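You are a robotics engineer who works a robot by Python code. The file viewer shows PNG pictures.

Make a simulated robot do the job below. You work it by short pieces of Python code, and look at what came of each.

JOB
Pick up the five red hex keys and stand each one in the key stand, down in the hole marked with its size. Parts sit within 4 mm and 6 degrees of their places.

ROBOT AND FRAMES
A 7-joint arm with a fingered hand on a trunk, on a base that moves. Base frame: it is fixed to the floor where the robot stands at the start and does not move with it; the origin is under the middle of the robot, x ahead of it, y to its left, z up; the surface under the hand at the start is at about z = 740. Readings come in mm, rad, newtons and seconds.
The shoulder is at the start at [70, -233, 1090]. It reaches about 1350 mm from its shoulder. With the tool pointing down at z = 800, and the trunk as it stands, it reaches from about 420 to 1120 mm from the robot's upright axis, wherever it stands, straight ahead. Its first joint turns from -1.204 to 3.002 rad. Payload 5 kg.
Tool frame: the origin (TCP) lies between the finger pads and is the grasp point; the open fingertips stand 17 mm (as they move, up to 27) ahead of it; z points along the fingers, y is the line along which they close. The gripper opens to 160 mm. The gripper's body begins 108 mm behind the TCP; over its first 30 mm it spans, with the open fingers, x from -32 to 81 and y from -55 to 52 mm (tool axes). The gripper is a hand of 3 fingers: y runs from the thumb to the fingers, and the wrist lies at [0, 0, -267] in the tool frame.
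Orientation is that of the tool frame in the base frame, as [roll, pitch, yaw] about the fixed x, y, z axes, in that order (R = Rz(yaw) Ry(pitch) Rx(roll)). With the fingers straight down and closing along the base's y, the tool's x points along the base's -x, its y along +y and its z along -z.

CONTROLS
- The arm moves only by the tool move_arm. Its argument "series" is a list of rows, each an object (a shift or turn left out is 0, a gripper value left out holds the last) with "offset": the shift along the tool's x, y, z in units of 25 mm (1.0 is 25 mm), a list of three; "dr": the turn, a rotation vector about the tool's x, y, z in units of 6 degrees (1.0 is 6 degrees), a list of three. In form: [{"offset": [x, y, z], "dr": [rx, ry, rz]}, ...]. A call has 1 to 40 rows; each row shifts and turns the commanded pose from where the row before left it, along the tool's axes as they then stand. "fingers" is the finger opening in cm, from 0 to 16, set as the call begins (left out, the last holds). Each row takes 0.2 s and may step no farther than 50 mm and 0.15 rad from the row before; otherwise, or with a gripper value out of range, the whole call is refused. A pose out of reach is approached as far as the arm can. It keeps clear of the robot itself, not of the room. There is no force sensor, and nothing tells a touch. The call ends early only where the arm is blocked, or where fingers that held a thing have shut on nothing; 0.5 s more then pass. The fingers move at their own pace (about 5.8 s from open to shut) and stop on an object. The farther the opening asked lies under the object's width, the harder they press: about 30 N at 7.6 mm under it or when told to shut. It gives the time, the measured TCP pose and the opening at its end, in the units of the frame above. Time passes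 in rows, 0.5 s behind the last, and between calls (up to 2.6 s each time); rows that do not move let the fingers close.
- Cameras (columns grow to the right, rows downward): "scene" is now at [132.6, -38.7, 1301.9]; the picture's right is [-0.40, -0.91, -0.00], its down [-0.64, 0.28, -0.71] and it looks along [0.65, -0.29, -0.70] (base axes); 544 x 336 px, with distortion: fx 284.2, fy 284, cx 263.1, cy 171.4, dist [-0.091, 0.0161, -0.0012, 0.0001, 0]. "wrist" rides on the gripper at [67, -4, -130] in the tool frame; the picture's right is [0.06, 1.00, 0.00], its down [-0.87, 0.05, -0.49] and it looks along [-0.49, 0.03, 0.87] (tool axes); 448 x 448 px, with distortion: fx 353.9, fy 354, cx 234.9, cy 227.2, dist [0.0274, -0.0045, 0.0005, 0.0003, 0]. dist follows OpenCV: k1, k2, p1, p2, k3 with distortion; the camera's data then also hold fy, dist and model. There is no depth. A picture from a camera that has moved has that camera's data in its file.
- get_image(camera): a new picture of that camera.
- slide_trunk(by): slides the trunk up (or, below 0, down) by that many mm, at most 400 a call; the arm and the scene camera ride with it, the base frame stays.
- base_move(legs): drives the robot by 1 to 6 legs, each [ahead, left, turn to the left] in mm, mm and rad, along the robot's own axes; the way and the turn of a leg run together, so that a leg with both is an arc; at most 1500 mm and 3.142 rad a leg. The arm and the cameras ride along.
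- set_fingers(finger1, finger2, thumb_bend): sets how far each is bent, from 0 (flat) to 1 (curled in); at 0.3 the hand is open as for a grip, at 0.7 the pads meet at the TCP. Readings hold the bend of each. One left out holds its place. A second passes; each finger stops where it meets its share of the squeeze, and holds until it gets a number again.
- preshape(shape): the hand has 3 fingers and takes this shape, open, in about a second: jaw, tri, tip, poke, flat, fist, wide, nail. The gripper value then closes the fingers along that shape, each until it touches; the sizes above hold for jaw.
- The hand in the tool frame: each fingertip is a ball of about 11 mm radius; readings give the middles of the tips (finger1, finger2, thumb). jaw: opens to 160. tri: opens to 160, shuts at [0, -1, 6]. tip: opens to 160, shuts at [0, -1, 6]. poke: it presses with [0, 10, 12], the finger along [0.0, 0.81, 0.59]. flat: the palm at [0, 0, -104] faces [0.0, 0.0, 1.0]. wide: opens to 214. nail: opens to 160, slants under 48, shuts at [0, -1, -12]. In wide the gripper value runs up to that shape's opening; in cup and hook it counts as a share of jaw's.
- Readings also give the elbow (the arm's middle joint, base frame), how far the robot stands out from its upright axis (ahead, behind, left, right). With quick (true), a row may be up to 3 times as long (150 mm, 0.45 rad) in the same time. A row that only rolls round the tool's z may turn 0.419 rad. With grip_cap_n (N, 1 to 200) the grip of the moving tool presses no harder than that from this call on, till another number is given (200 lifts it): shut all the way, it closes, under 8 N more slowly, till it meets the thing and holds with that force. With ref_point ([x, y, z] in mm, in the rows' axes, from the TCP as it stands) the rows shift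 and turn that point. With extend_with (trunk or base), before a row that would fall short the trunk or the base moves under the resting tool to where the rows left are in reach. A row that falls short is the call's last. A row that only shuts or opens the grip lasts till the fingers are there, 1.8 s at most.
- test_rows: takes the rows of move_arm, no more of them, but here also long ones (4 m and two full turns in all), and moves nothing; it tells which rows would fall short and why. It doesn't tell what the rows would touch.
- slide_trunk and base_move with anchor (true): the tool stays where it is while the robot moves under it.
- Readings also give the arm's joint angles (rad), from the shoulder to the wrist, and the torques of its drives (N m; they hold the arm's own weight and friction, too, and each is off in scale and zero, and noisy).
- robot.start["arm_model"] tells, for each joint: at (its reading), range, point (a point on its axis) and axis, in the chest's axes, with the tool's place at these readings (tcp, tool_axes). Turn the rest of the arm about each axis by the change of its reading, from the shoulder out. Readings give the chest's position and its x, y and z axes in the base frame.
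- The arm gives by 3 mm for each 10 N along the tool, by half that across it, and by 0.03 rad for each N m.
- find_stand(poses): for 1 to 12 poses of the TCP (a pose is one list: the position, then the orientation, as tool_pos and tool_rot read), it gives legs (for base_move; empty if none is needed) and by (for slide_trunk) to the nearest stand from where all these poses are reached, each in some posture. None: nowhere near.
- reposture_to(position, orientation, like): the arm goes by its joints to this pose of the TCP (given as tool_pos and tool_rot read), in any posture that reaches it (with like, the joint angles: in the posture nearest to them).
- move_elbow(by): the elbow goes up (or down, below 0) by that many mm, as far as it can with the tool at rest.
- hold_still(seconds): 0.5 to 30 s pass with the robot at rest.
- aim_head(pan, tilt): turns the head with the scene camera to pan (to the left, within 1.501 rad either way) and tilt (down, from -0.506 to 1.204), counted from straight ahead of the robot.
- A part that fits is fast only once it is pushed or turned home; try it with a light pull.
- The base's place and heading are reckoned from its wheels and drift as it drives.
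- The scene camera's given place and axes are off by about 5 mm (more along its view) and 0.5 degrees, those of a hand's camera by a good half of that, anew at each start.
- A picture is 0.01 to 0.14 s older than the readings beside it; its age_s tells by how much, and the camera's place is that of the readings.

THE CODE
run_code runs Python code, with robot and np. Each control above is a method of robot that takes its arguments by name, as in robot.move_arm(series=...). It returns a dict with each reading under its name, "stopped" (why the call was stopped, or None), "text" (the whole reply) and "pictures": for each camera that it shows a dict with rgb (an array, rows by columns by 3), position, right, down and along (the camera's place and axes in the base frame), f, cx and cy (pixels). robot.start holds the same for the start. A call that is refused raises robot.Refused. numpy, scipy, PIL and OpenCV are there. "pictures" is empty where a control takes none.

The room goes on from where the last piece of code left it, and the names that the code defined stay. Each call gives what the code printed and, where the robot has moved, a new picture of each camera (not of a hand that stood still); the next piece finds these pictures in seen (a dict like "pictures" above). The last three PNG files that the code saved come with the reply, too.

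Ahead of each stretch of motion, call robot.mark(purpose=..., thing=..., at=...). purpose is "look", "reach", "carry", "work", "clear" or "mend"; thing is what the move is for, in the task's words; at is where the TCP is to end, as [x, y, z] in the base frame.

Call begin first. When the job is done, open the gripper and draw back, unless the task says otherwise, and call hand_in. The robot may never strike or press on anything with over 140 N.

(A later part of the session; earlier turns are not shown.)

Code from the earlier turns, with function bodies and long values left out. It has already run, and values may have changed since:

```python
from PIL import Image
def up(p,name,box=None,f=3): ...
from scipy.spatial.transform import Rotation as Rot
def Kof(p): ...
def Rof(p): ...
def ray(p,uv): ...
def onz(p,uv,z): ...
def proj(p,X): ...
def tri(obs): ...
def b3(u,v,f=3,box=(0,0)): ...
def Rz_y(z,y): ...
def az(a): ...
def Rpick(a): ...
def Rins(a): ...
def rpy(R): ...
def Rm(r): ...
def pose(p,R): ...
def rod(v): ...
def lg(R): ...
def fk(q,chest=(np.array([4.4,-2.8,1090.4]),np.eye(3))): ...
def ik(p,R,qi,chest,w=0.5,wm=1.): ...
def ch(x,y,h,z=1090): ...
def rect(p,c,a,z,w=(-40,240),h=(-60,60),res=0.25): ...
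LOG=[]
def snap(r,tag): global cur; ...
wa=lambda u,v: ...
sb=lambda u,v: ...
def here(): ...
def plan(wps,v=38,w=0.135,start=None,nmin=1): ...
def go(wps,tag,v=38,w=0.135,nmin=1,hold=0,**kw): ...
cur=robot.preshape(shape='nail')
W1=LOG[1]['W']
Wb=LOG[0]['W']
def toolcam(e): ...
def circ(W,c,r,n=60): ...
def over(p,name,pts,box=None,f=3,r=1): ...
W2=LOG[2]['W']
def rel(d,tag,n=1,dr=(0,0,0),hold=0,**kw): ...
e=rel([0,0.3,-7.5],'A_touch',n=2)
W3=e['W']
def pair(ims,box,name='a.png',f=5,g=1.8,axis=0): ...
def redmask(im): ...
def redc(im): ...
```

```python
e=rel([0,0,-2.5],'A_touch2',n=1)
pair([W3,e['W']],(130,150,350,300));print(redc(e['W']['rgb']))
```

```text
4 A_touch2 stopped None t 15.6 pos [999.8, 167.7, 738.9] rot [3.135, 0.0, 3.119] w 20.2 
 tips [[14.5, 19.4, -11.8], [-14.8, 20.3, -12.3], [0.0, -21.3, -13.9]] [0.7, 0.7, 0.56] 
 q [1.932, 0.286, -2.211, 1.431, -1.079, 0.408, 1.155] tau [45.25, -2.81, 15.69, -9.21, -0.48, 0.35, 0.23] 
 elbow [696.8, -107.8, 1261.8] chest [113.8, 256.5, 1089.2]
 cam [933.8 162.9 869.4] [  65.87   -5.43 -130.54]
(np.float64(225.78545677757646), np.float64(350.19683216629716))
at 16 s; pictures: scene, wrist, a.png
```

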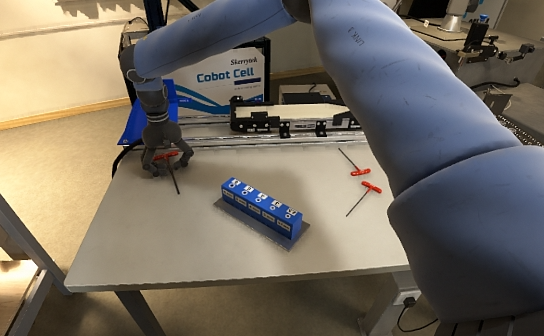

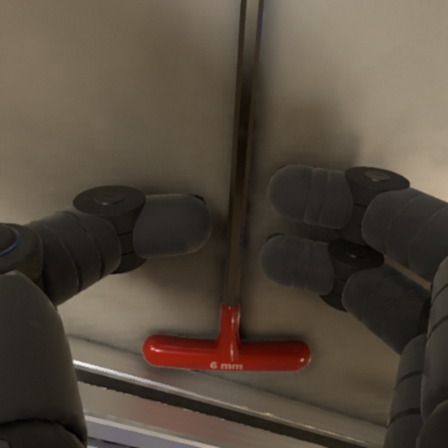

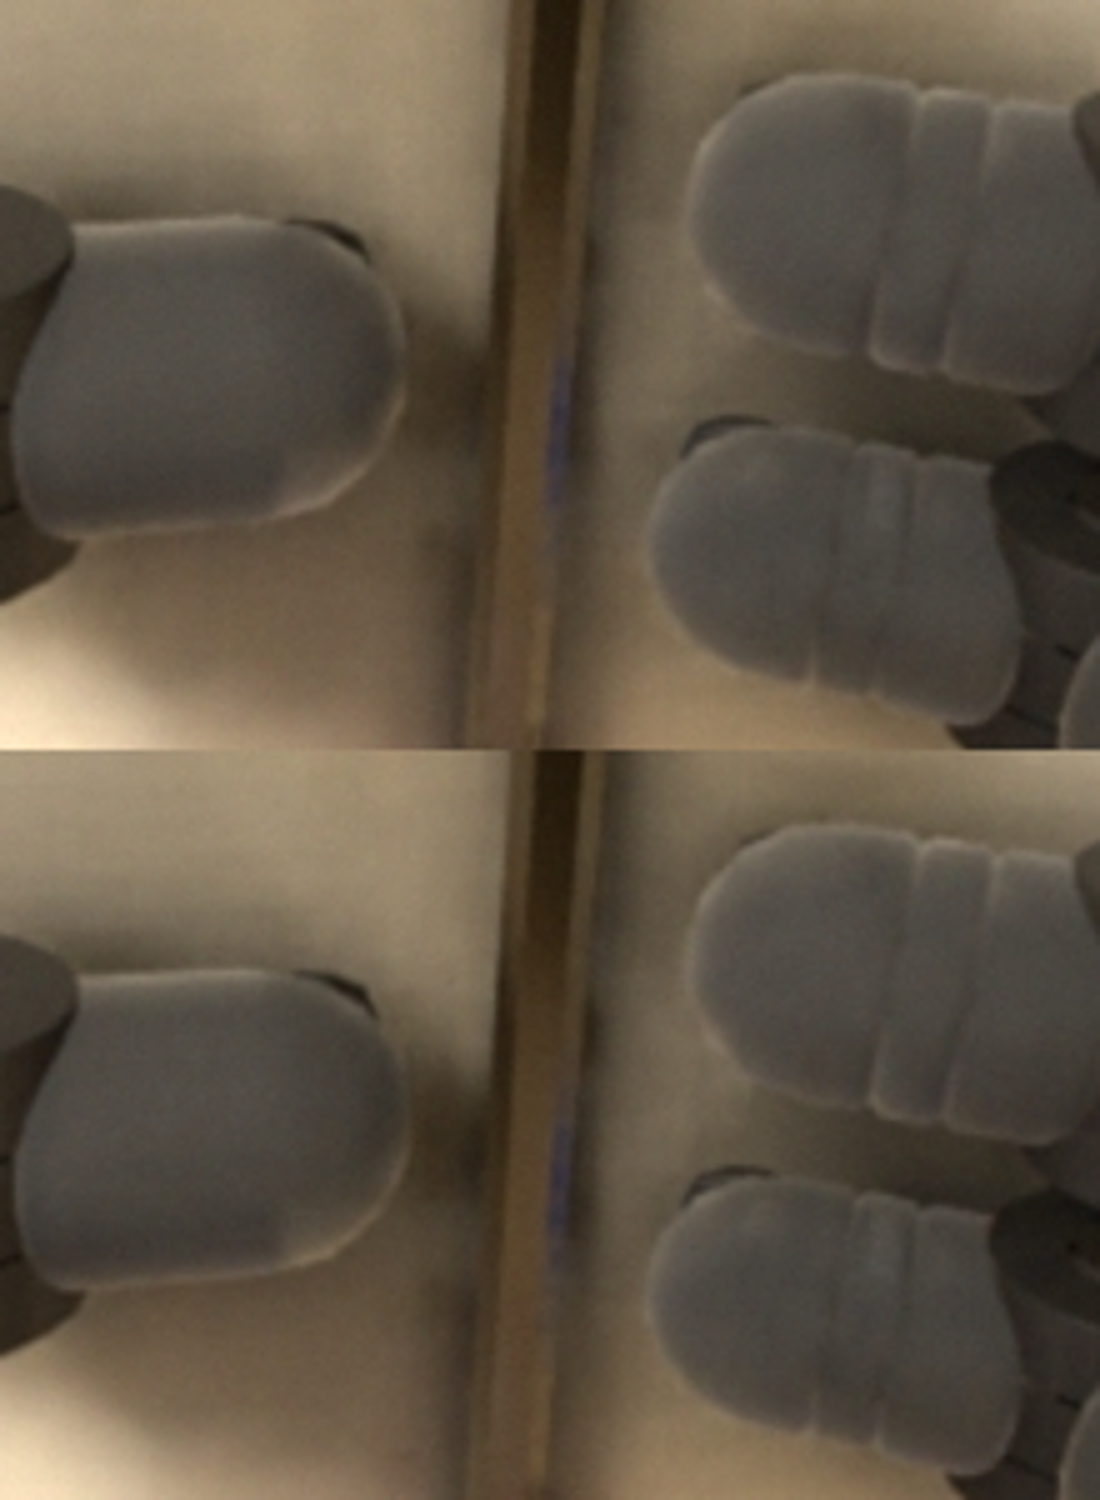

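```python
e=rel([0,0,0],'A_pinch',n=1,fingers=0,grip_cap_n=8)
up(e['W'],'a.png',f=3)
```

```text
5 A_pinch stopped None t 17.1 pos [1000.0, 167.7, 738.4] rot [3.134, 0.003, 3.117] w 2.5 
 tips [[15.8, 9.7, -12.9], [-14.8, 10.0, -12.8], [0.2, -13.5, -13.8]] [0.75, 0.74, 0.86] 
 q [1.93, 0.286, -2.211, 1.431, -1.077, 0.408, 1.155] tau [46.59, -2.46, 15.49, -9.34, -0.3, 0.15, 0.25] 
 elbow [696.9, -108.6, 1265.2] chest [113.7, 256.5, 1089.1]
 cam [933.7 163.6 867.3] [  65.79   -4.75 -129.14]
at 17 s; pictures: scene, wrist, a.png
```

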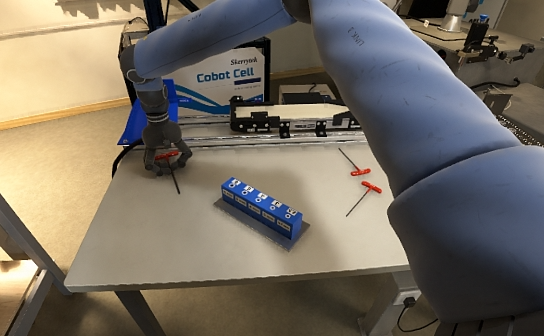

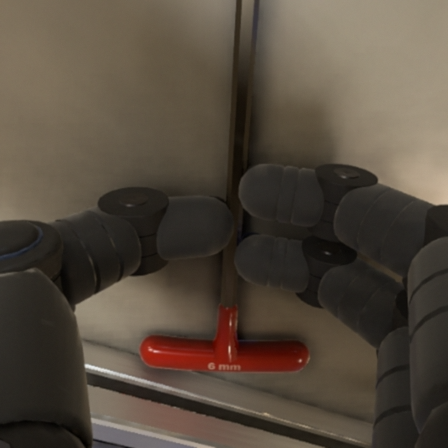

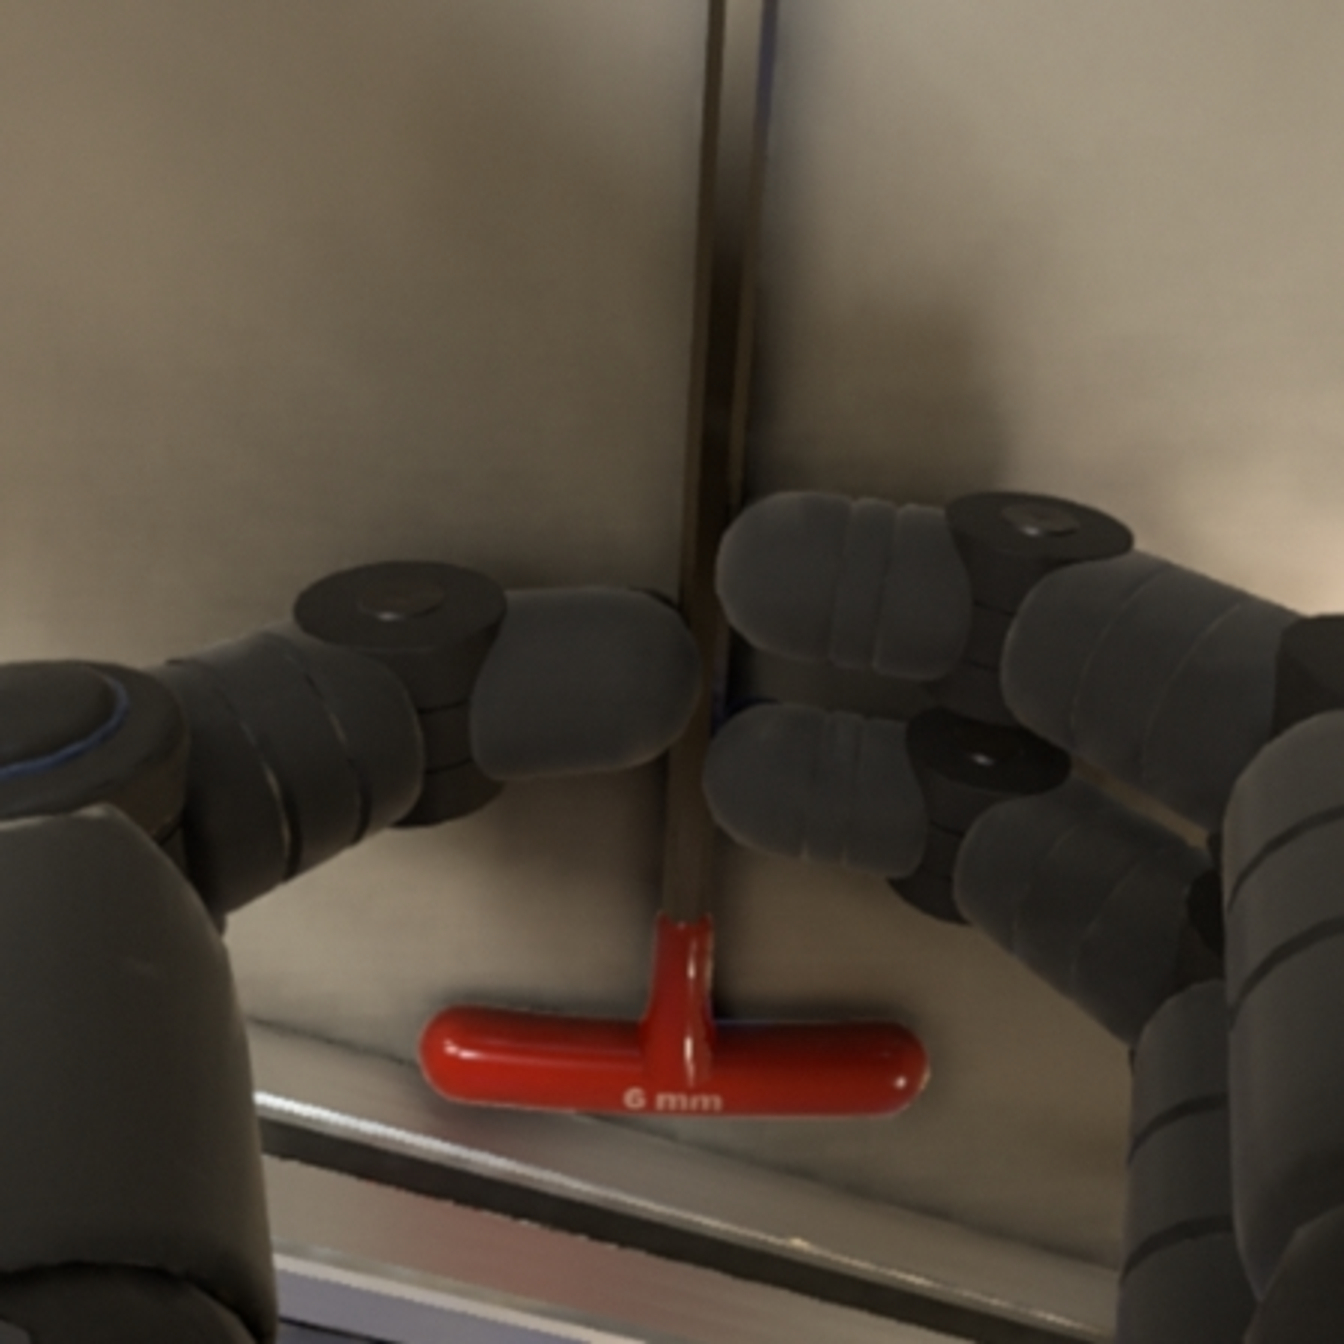

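```python
def path(ds,tag,hold=0,**kw):
    R=Rm(cur['tool_rot']);rows=[{'offset':[float(x) for x in R.T@np.array(d,float)/25]} for d in ds]+[{'offset':[0,0,0]}]*hold
    e=snap(robot.move_arm(series=rows,**kw),tag);e['d']=np.sum(ds,0);print(' cam',e['W']['position'],e['R'].T@(e['W']['position']-e['p']));return e
robot.mark(purpose='carry',thing='6 mm red hex key, out from the rail so that its handle can be gripped',at=[915,169,739])
e=path([[-2,0,4],[-12,0.3,2.5],[-20,.4,0],[-22,.5,0],[-17,.4,0],[-9,.2,-1],[-3,0,-1.8]],'A_drag')
```

```text
6 A_drag stopped None t 19.0 pos [912.5, 169.7, 740.8] rot [3.134, 0.003, 3.117] w 0.0 
 tips [[15.3, 7.8, -12.6], [-14.6, 8.8, -12.5], [-0.2, -11.5, -12.9]] [0.75, 0.75, 0.85] 
 q [1.965, 0.374, -2.164, 1.686, -1.086, 0.309, 1.299] tau [44.26, -3.62, 17.76, -8.23, -0.41, 0.31, 0.27] 
 elbow [675.4, -152.6, 1275.7] chest [113.8, 256.4, 1090.1]
 cam [847.7 165.8 870.5] [  64.3    -4.51 -129.93]
at 19 s; pictures: scene, wrist
```

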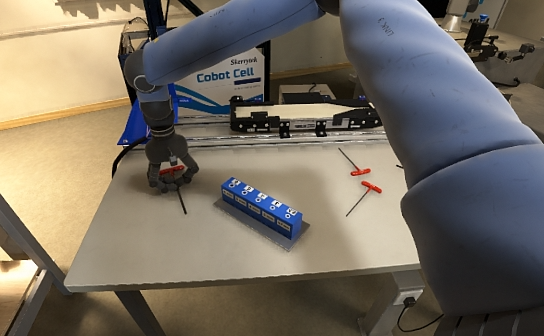

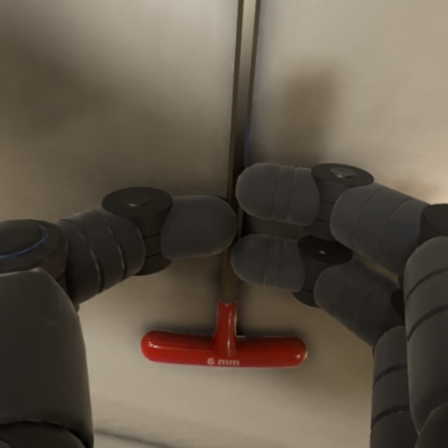

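```python
W=e['W'];rc=rect(W,[988,167],178.7,745,w=(-30,150),h=(-60,60),res=.15);Image.fromarray(rc).save('a.png')
print(onz(W,(225,352),745),onz(W,(228,303),744),onz(W,(248,2),742))
robot.mark(purpose='reach',thing='6 mm red hex key (handle)',at=[987,164,739])
e=path([[0,0,0.01],[0,0,0.01],[0,0,3],[0,0,10]],'A_open',fingers=2.6) if False else None
p,R=here();rows0=[{'offset':[0,0,-0.01]},{'offset':[0,0,-0.04]}]
p1=p+R@np.array([0,0,-1.25])
rows,_=plan([(p1+[2,0,28],R),([987,164,775],Rpick(178))],v=20,start=(p1,R))
print(len(rows),robot.test_rows(series=rows0+rows)['text'])
e=snap(robot.move_arm(series=rows0+rows,fingers=2.6),'A_hover2')
up(e['W'],'b.png',f=3)
```

```text
[992.11 167.36 745.  ] [960.48 167.93 744.  ] [841.74 170.49 742.  ]
15 every row is in reach
fingertips at the last pose, as now bent (base frame): [[980.0, 149.0, 786.0], [981.0, 179.0, 786.0], [1002.0, 163.0, 787.0]]
7 A_hover2 stopped None t 24.0 pos [989.8, 163.5, 775.2] rot [3.137, -0.004, -1.606] w 24.5 
 tips [[14.6, 22.4, -12.4], [-15.3, 23.1, -11.7], [0.1, -24.9, -13.4]] [0.69, 0.69, 0.54] 
 q [1.972, 0.298, -2.189, 1.459, -1.126, 0.431, -0.407] tau [46.72, -2.86, 16.99, -9.51, -0.33, 0.1, 0.31] 
 elbow [686.9, -111.7, 1282.3] chest [114.0, 256.6, 1090.6]
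at 24 s; pictures: scene, wrist, a.png, b.png
```

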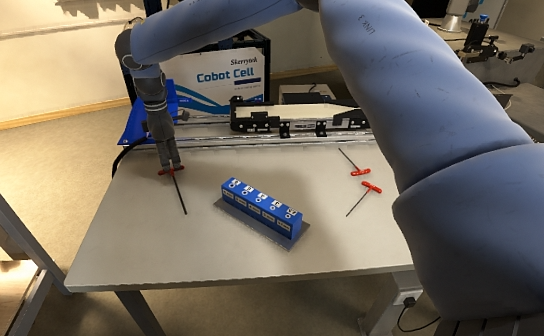

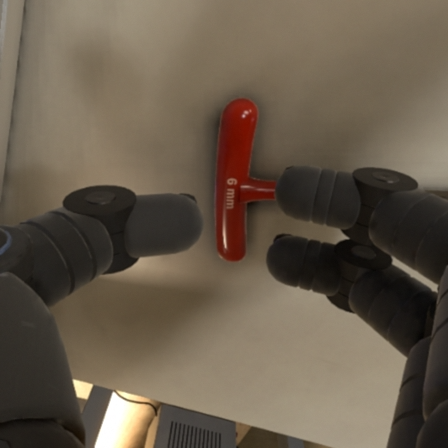

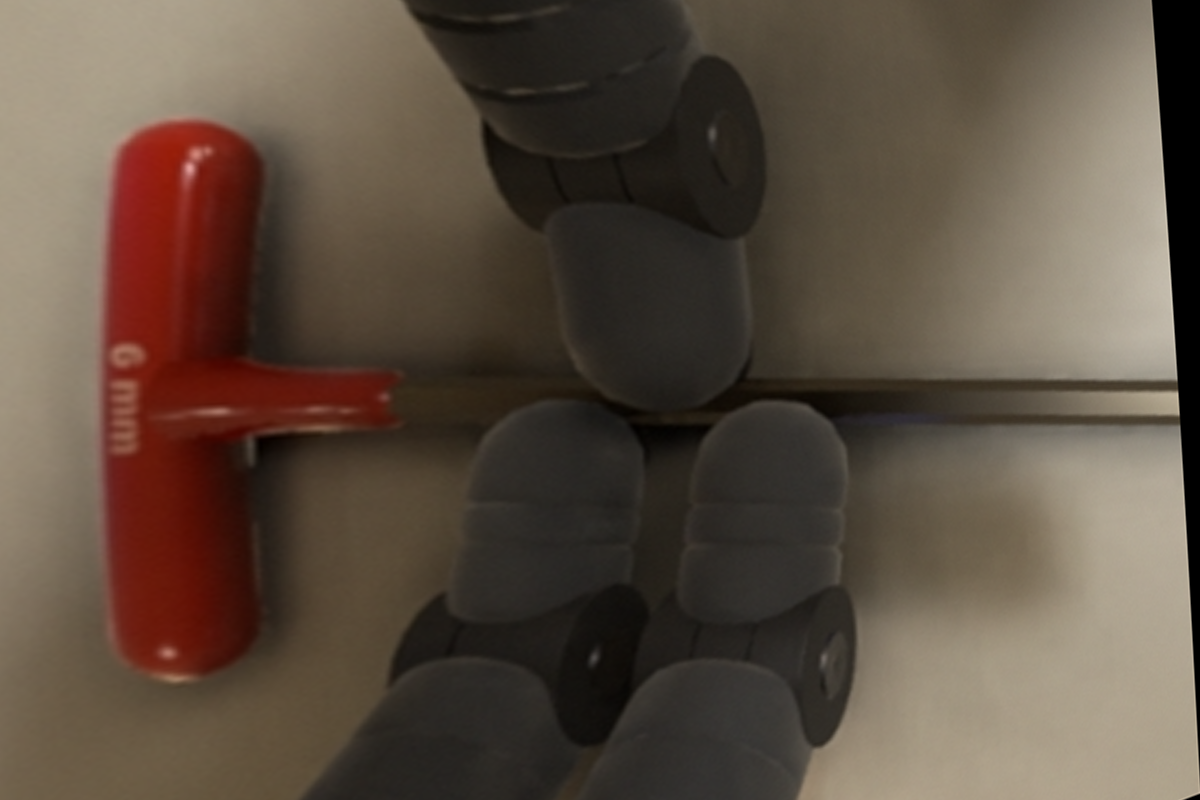

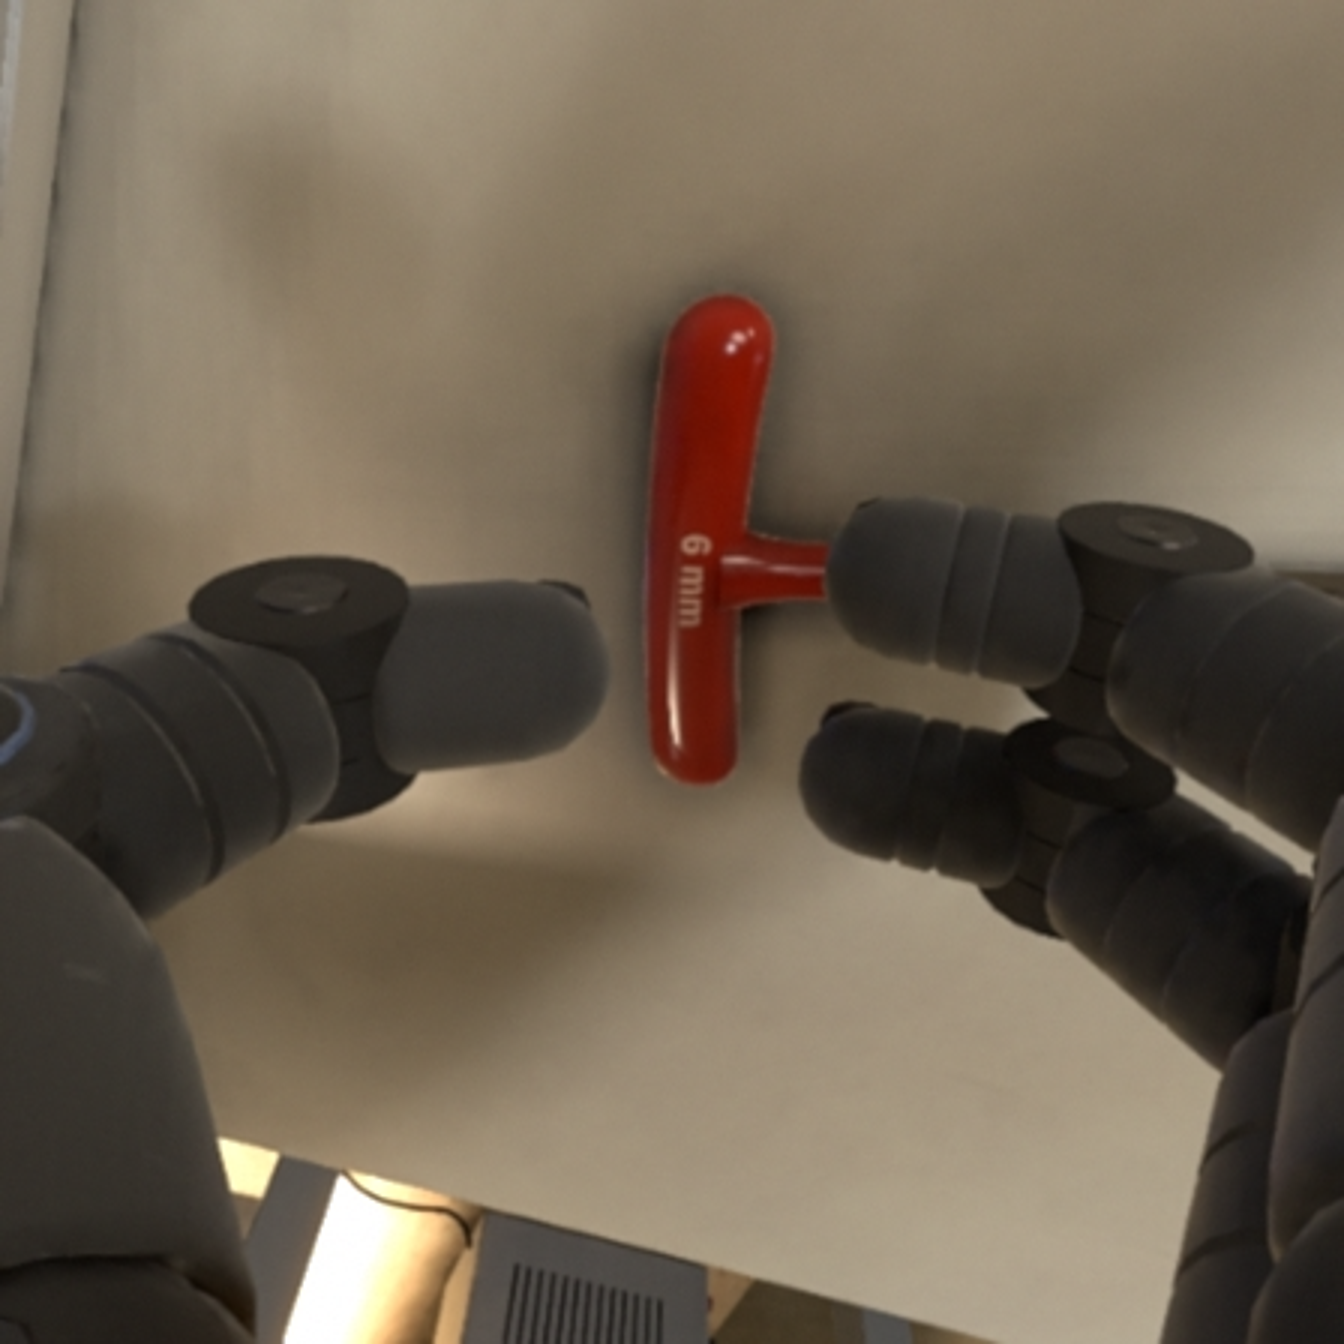

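```python
def nominal():
    ts=np.array([e['R'].T@(e['W']['position']-e['p']) for e in LOG]);Rs=Rot.from_matrix([e['R'].T@Rof(e['W']) for e in LOG]);m=Rs.mean()
    return ts.mean(0),m.as_matrix(),ts.std(0),(Rs*m.inv()).as_rotvec().std(0)*1000
tN,RN,a_,b_=nominal();print(tN,a_,b_)
def toolfromcam(e):
    R=Rof(e['W'])@RN.T;return e['W']['position']-R@tN,R
for e_ in LOG:
    p,R=toolfromcam(e_);print(e_['tag'],p,p-e_['p'],1000*lg(R@e_['R'].T))
def fused(e):
    p,R=toolfromcam(e);return (p+e['p'])/2,Rot.from_matrix([R,e['R']]).mean().as_matrix()
def wcam(e,t=None,Rc=None,pr=None):
    p,R=pr or fused(e);t=tC if t is None else t;Rc=RC if Rc is None else Rc
    W=dict(e['W']);W['position']=p+R@t;M=R@Rc;W['right'],W['down'],W['along']=M.T;return W
tC,RC=tN.copy(),RN.copy()
ims=[rect(wcam(LOG[i]),[990,167],180,z,w=(-25,50),h=(-50,50),res=.14) for z in (745.5,752) for i in (6,7)]
Image.fromarray(np.vstack([np.hstack(ims[:2]),np.hstack(ims[2:])])).save('a.png')
T=wcam(e,pr=(np.zeros(3),np.eye(3)));T['rgb']=np.clip(T['rgb']*1.8,0,255).astype(np.uint8)
over(T,'b.png',np.vstack([circ(T,c,r) for c,r in zip(e['r']['fingertips'],(10,10,11.5))]),(100,140,400,320),5)
```

```text
[  65.75   -4.03 -130.21] [0.67 0.95 0.69] [1.07 1.67 1.45]
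based [ 795.38   95.69 1089.44] [-1.22  0.19  0.34] [2.49 1.84 0.71]
A_hover [998.97 169.8  802.76] [-0.33  0.3   0.66] [-0.28  1.86  1.15]
A_low [999.38 168.65 746.33] [-0.02  1.75  0.93] [ 0.11 -1.15 -2.55]
A_touch [998.73 168.2  739.01] [-0.27  0.9   0.01] [ 0.12 -1.37 -0.15]
A_touch2 [1000.06  166.09  739.42] [ 0.26 -1.61  0.52] [-0.55 -3.14 -2.11]
A_pinch [999.78 166.82 737.23] [-0.22 -0.88 -1.17] [-1.37  1.32  0.13]
A_drag [913.95 169.33 740.52] [ 1.45 -0.37 -0.28] [ 0.19 -0.05  1.82]
A_hover2 [990.11 163.85 774.19] [ 0.31  0.35 -1.01] [-0.76 -0.75  0.94]
at 24 s; pictures: a.png, b.png
```

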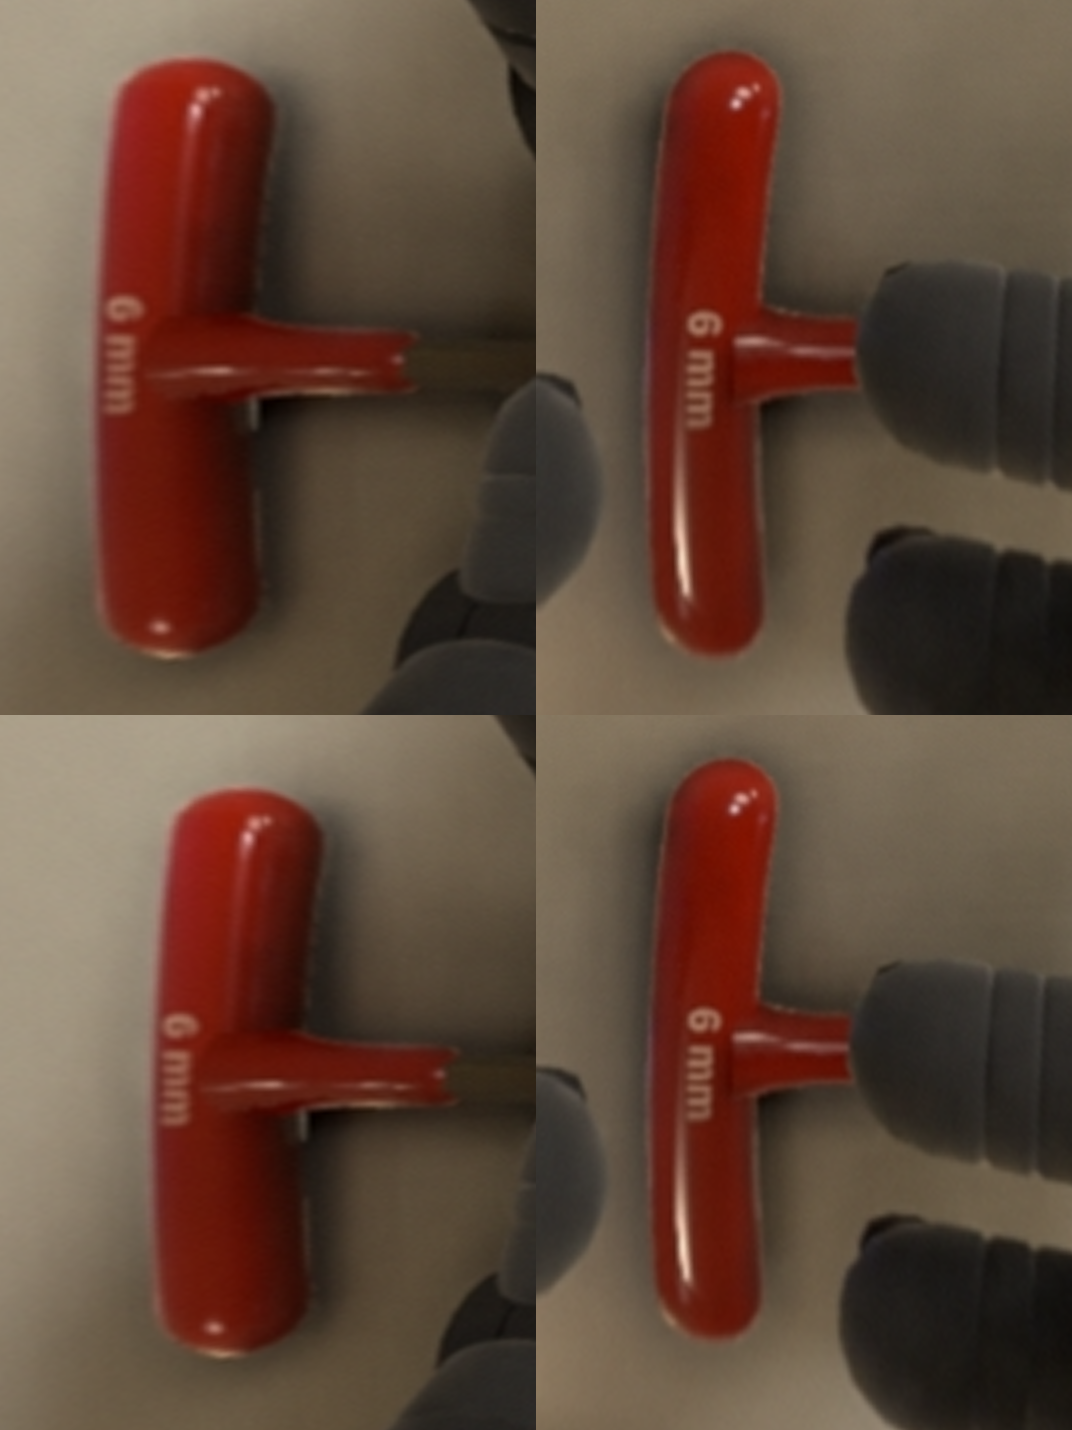

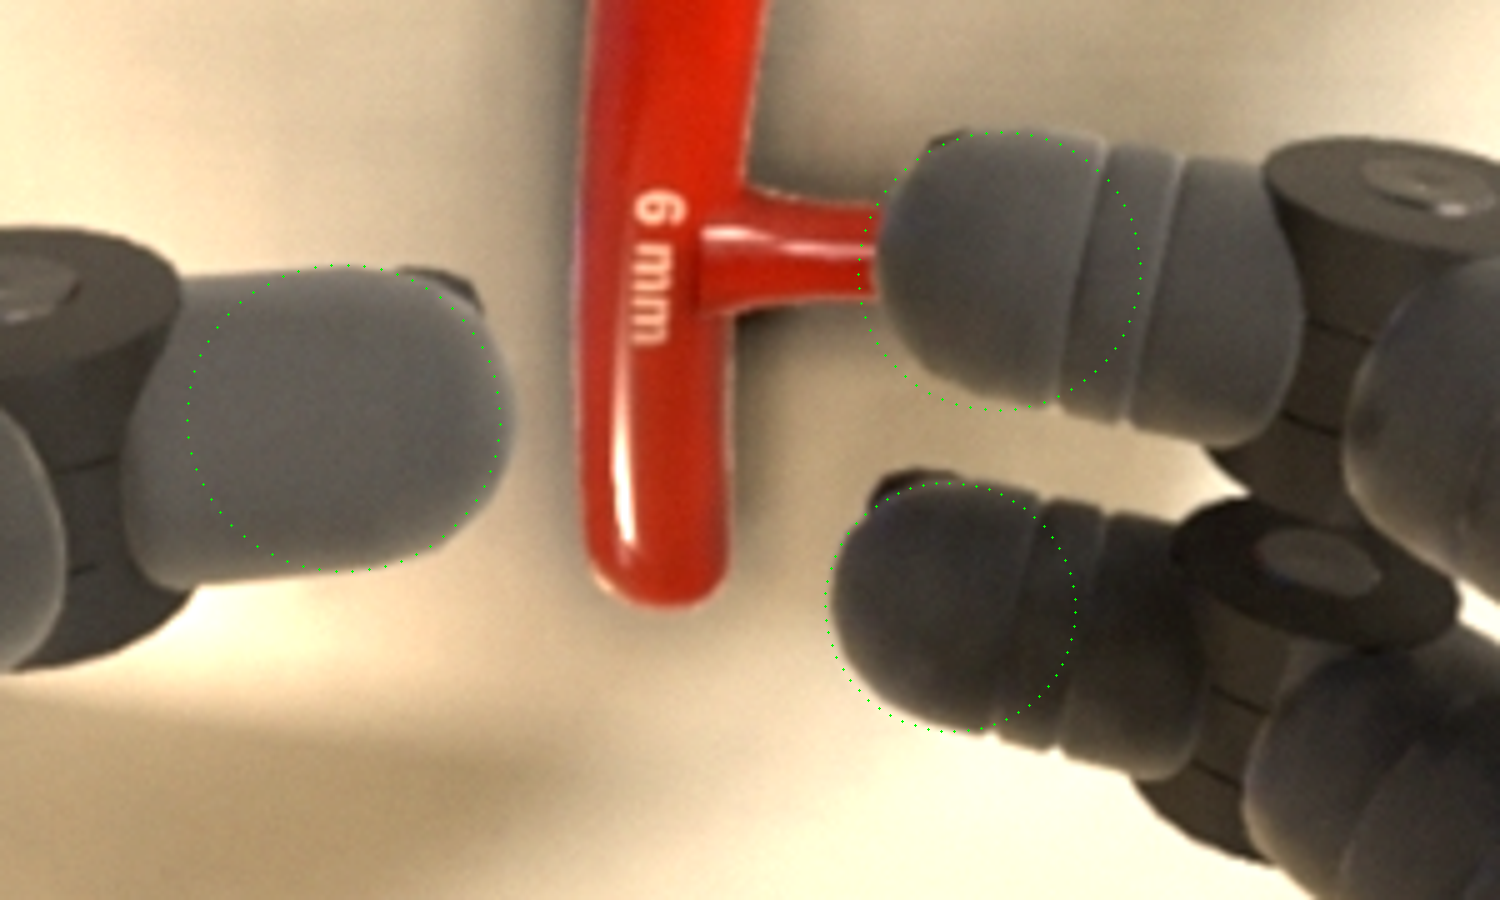

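```python
tC=tN+np.array([-0.3,-1.3,0])
def to(p,R,tag,v=20,**kw):
    rows,_=plan([(p,R)],v=v,start=fused(LOG[-1]),nmin=kw.pop('nmin',1))
    e=snap(robot.move_arm(series=rows,**kw),tag);e['goal']=(np.array(p,float),R);f=fused(e);print(' fused',f[0],'err',f[0]-p,1000*lg(f[1]@R.T));return e
e=to([992,166,738.3],Rpick(178.6),'A_down',v=14)
up(e['W'],'a.png',f=3)
```

```text
8 A_down stopped None t 25.5 pos [992.0, 166.2, 738.4] rot [-3.139, -0.008, -1.596] w 24.5 
 tips [[14.6, 22.4, -12.4], [-15.3, 23.1, -11.7], [0.1, -24.9, -13.4]] [0.69, 0.69, 0.54] 
 q [1.93, 0.293, -2.194, 1.45, -1.101, 0.391, -0.408] tau [47.85, -2.81, 17.58, -9.99, -0.31, 0.2, 0.18] 
 elbow [694.9, -110.8, 1262.8] chest [114.1, 256.6, 1090.6]
 fused [991.9  165.9  738.19] err [-0.1  -0.1  -0.11] [-7.21 -1.47 -0.79]
at 25 s; pictures: scene, wrist, a.png
```

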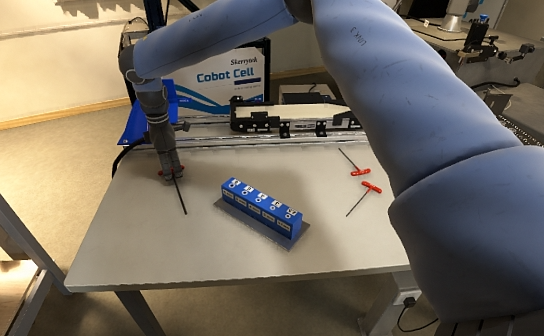

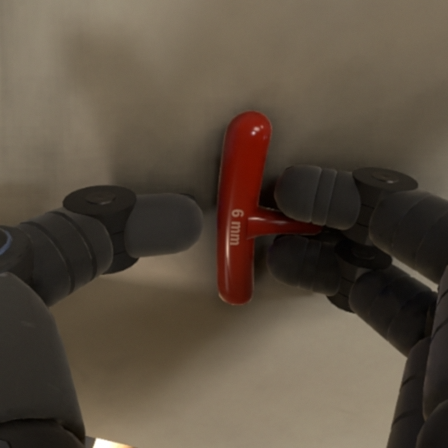

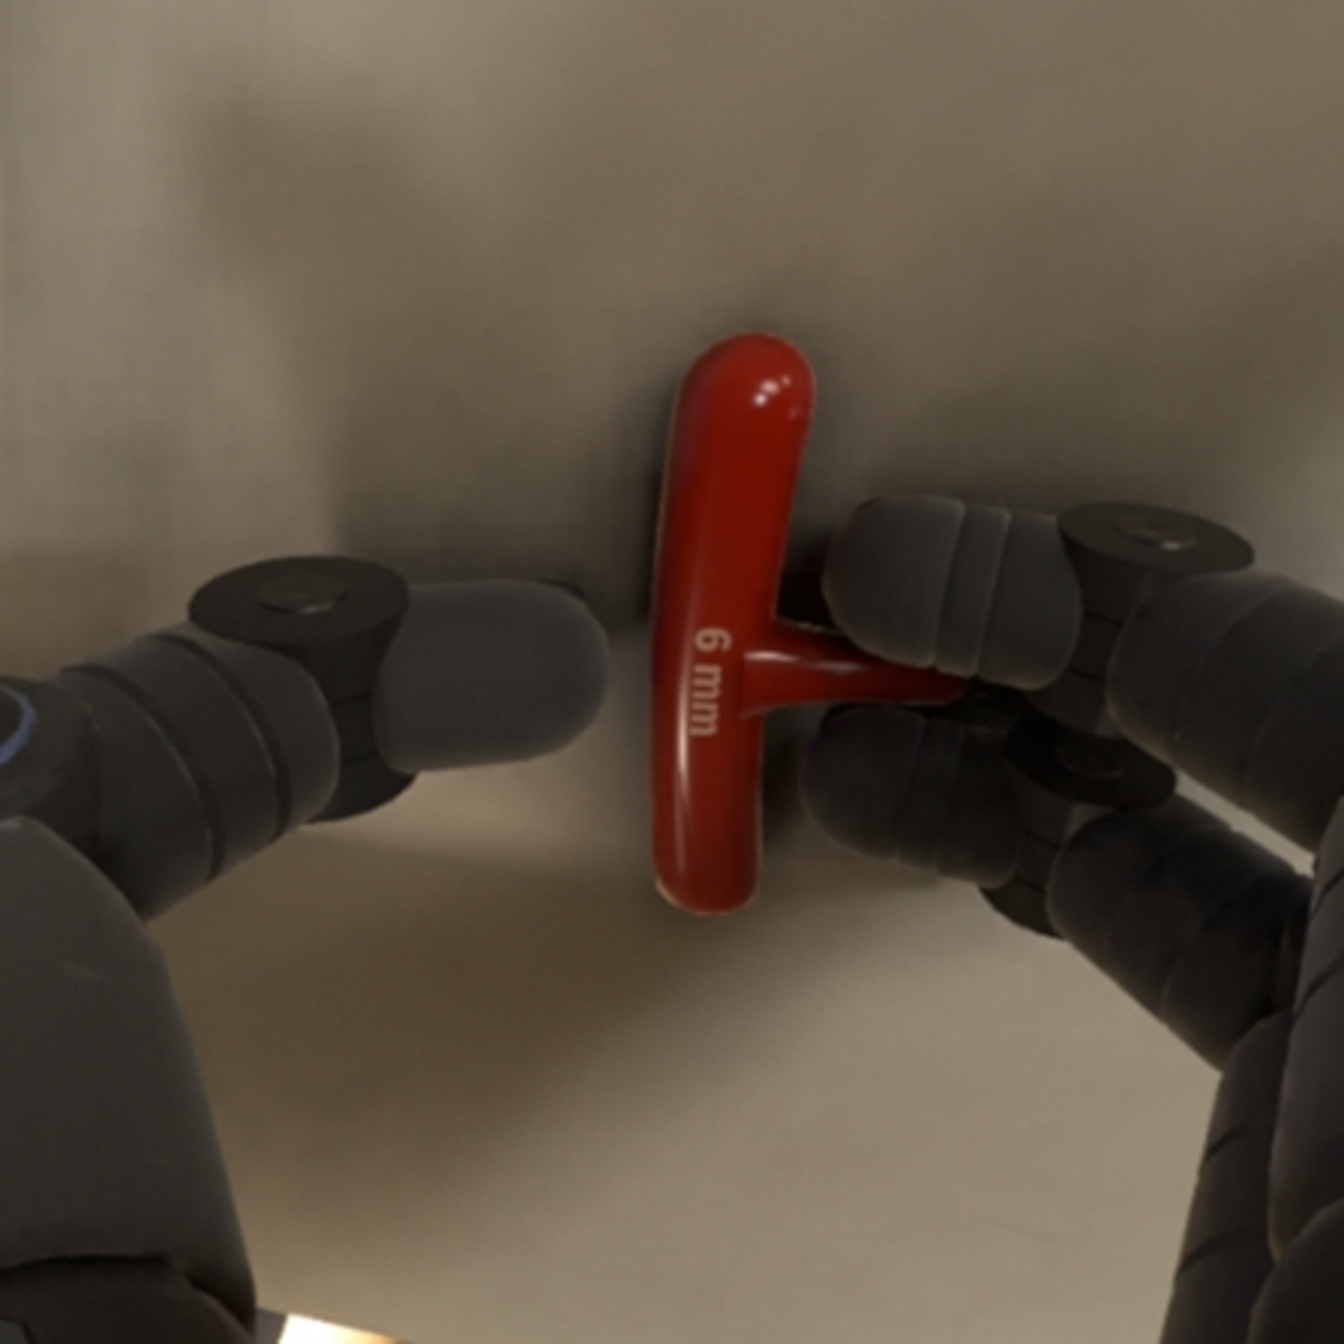

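```python
e=rel([0,0,-1.2],'A_grip',n=1,hold=4,fingers=0,grip_cap_n=20)
pair([LOG[-2]['W'],e['W']],(120,100,448,320),f=4)
```

```text
9 A_grip stopped None t 26.9 pos [990.8, 165.8, 737.6] rot [-3.139, -0.008, -1.596] w 12.3 
 tips [[15.2, 15.1, -13.1], [-14.8, 16.1, -12.8], [-0.7, -17.3, -15.0]] [0.73, 0.73, 0.58] 
 q [1.929, 0.293, -2.196, 1.45, -1.101, 0.389, -0.408] tau [48.1, -2.15, 17.13, -9.54, -0.29, -0.04, 0.27] 
 elbow [695.4, -113.0, 1262.1] chest [114.0, 256.6, 1090.5]
 cam [994.1 101.  868. ] [  65.74   -5.27 -129.87]
at 27 s; pictures: scene, wrist, a.png
```

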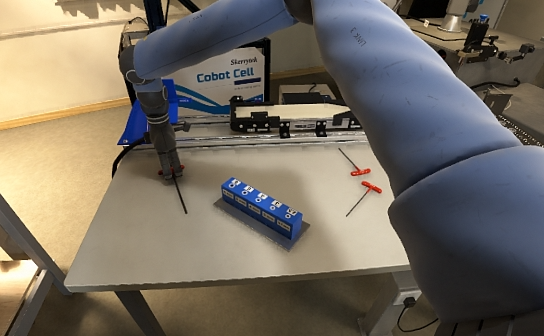

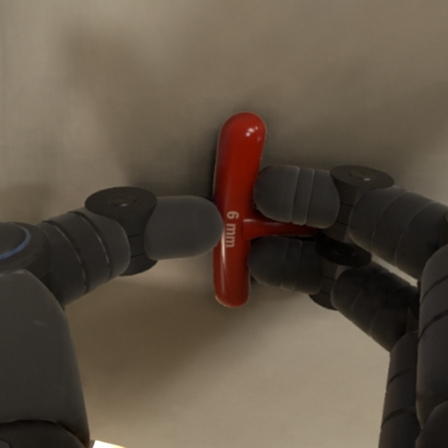

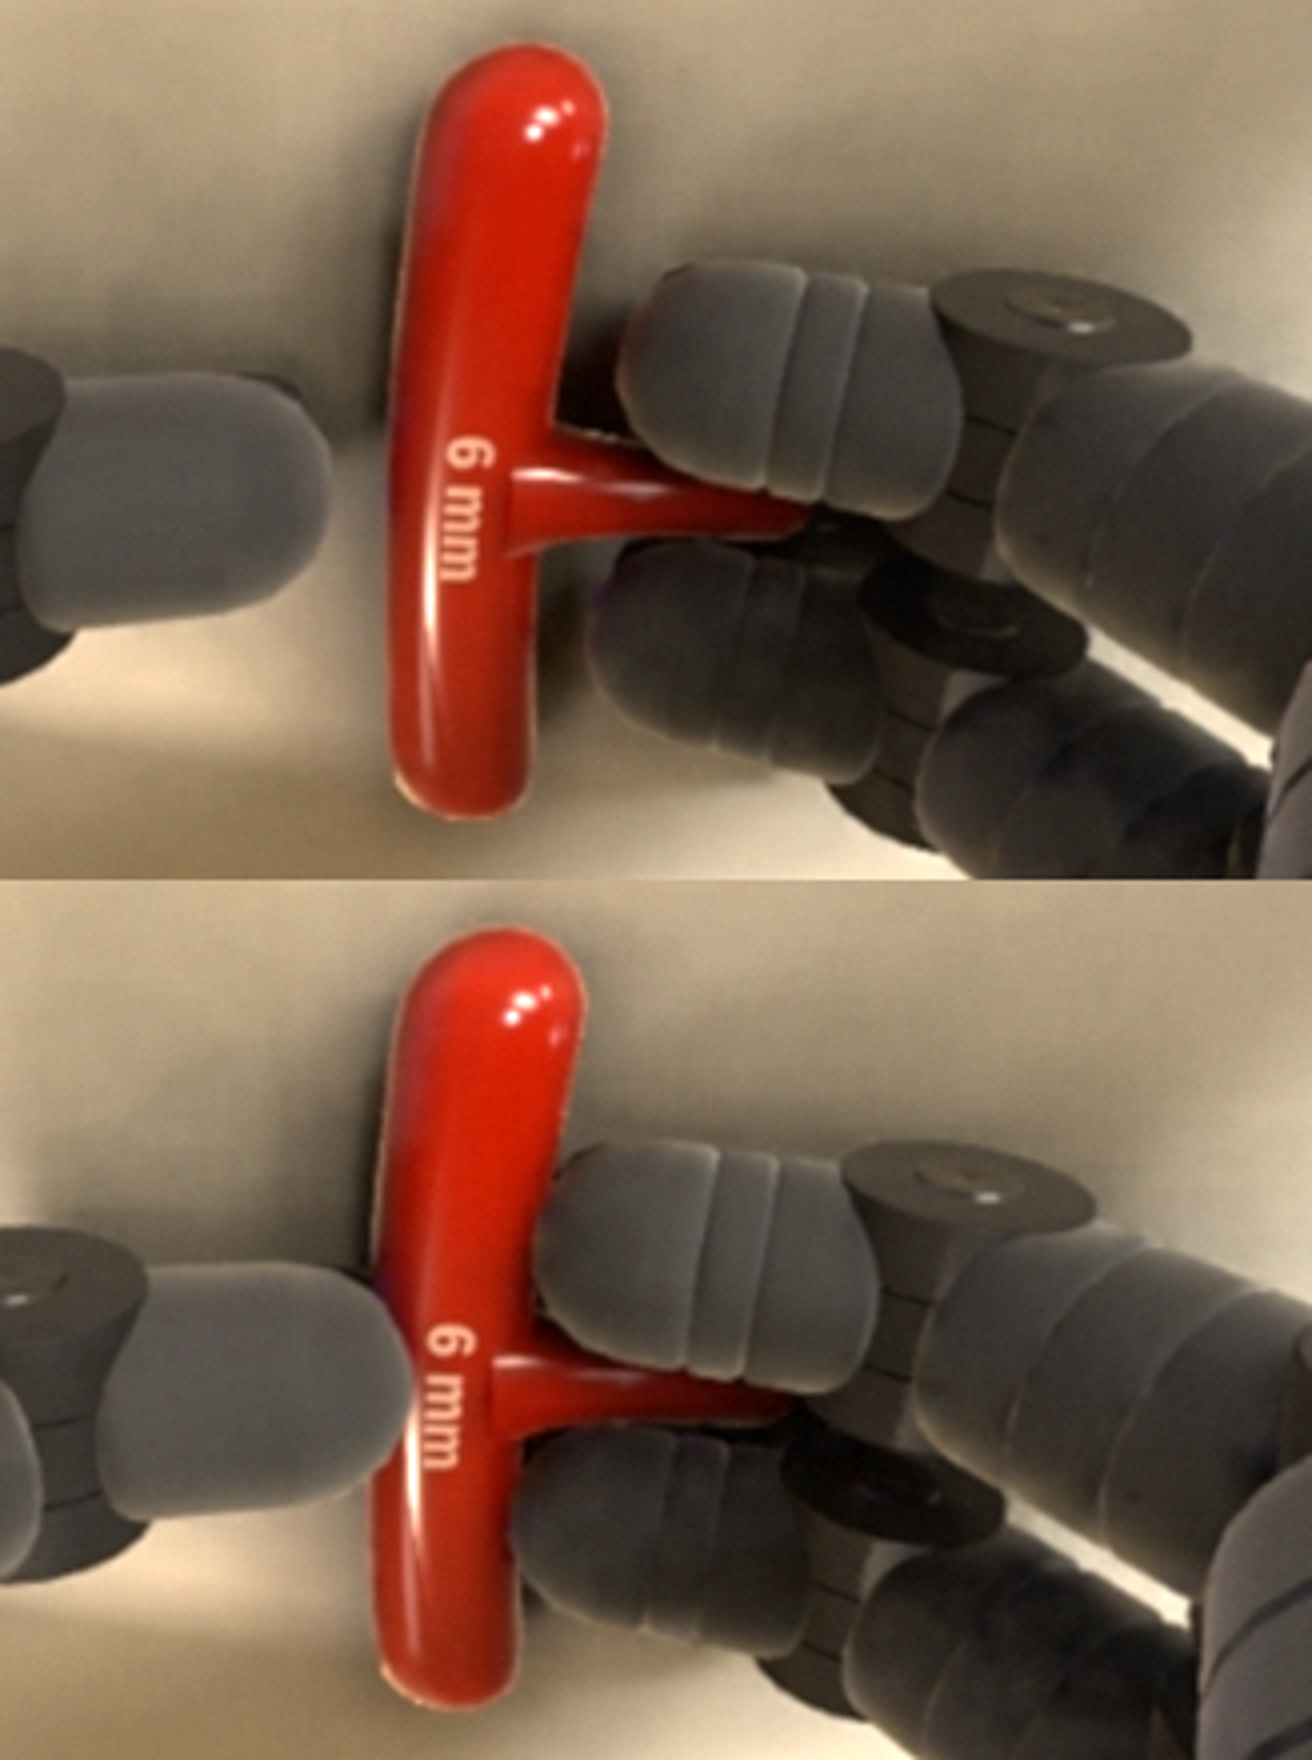

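```python
robot.mark(purpose='carry',thing='6 mm red hex key, to the hole marked 6',at=[775,43,950])
e=path([[0,0,5],[0,0,8],[0,0,8],[0,0,8]],'A_lift')
pair([LOG[-2]['W'],e['W']],(120,100,448,320),f=4);pair([LOG[-2]['S'],e['S']],(130,120,230,230),'b.png',f=8,g=1.3,axis=1)
```

```text
10 A_lift stopped None t 28.1 pos [991.1, 165.4, 766.2] rot [-3.137, -0.008, -1.596] w 11.7 
 tips [[14.7, 14.6, -11.9], [-14.3, 15.7, -12.5], [-0.7, -17.3, -15.0]] [0.73, 0.72, 0.58] 
 q [1.958, 0.298, -2.182, 1.456, -1.126, 0.41, -0.414] tau [47.6, -3.47, 16.95, -9.99, -0.5, 0.28, 0.24] 
 elbow [690.2, -112.0, 1277.7] chest [114.1, 256.6, 1090.5]
 cam [994.5  99.5 896.7] [  66.84   -5.66 -129.94]
at 28 s; pictures: scene, wrist, a.png, b.png
```

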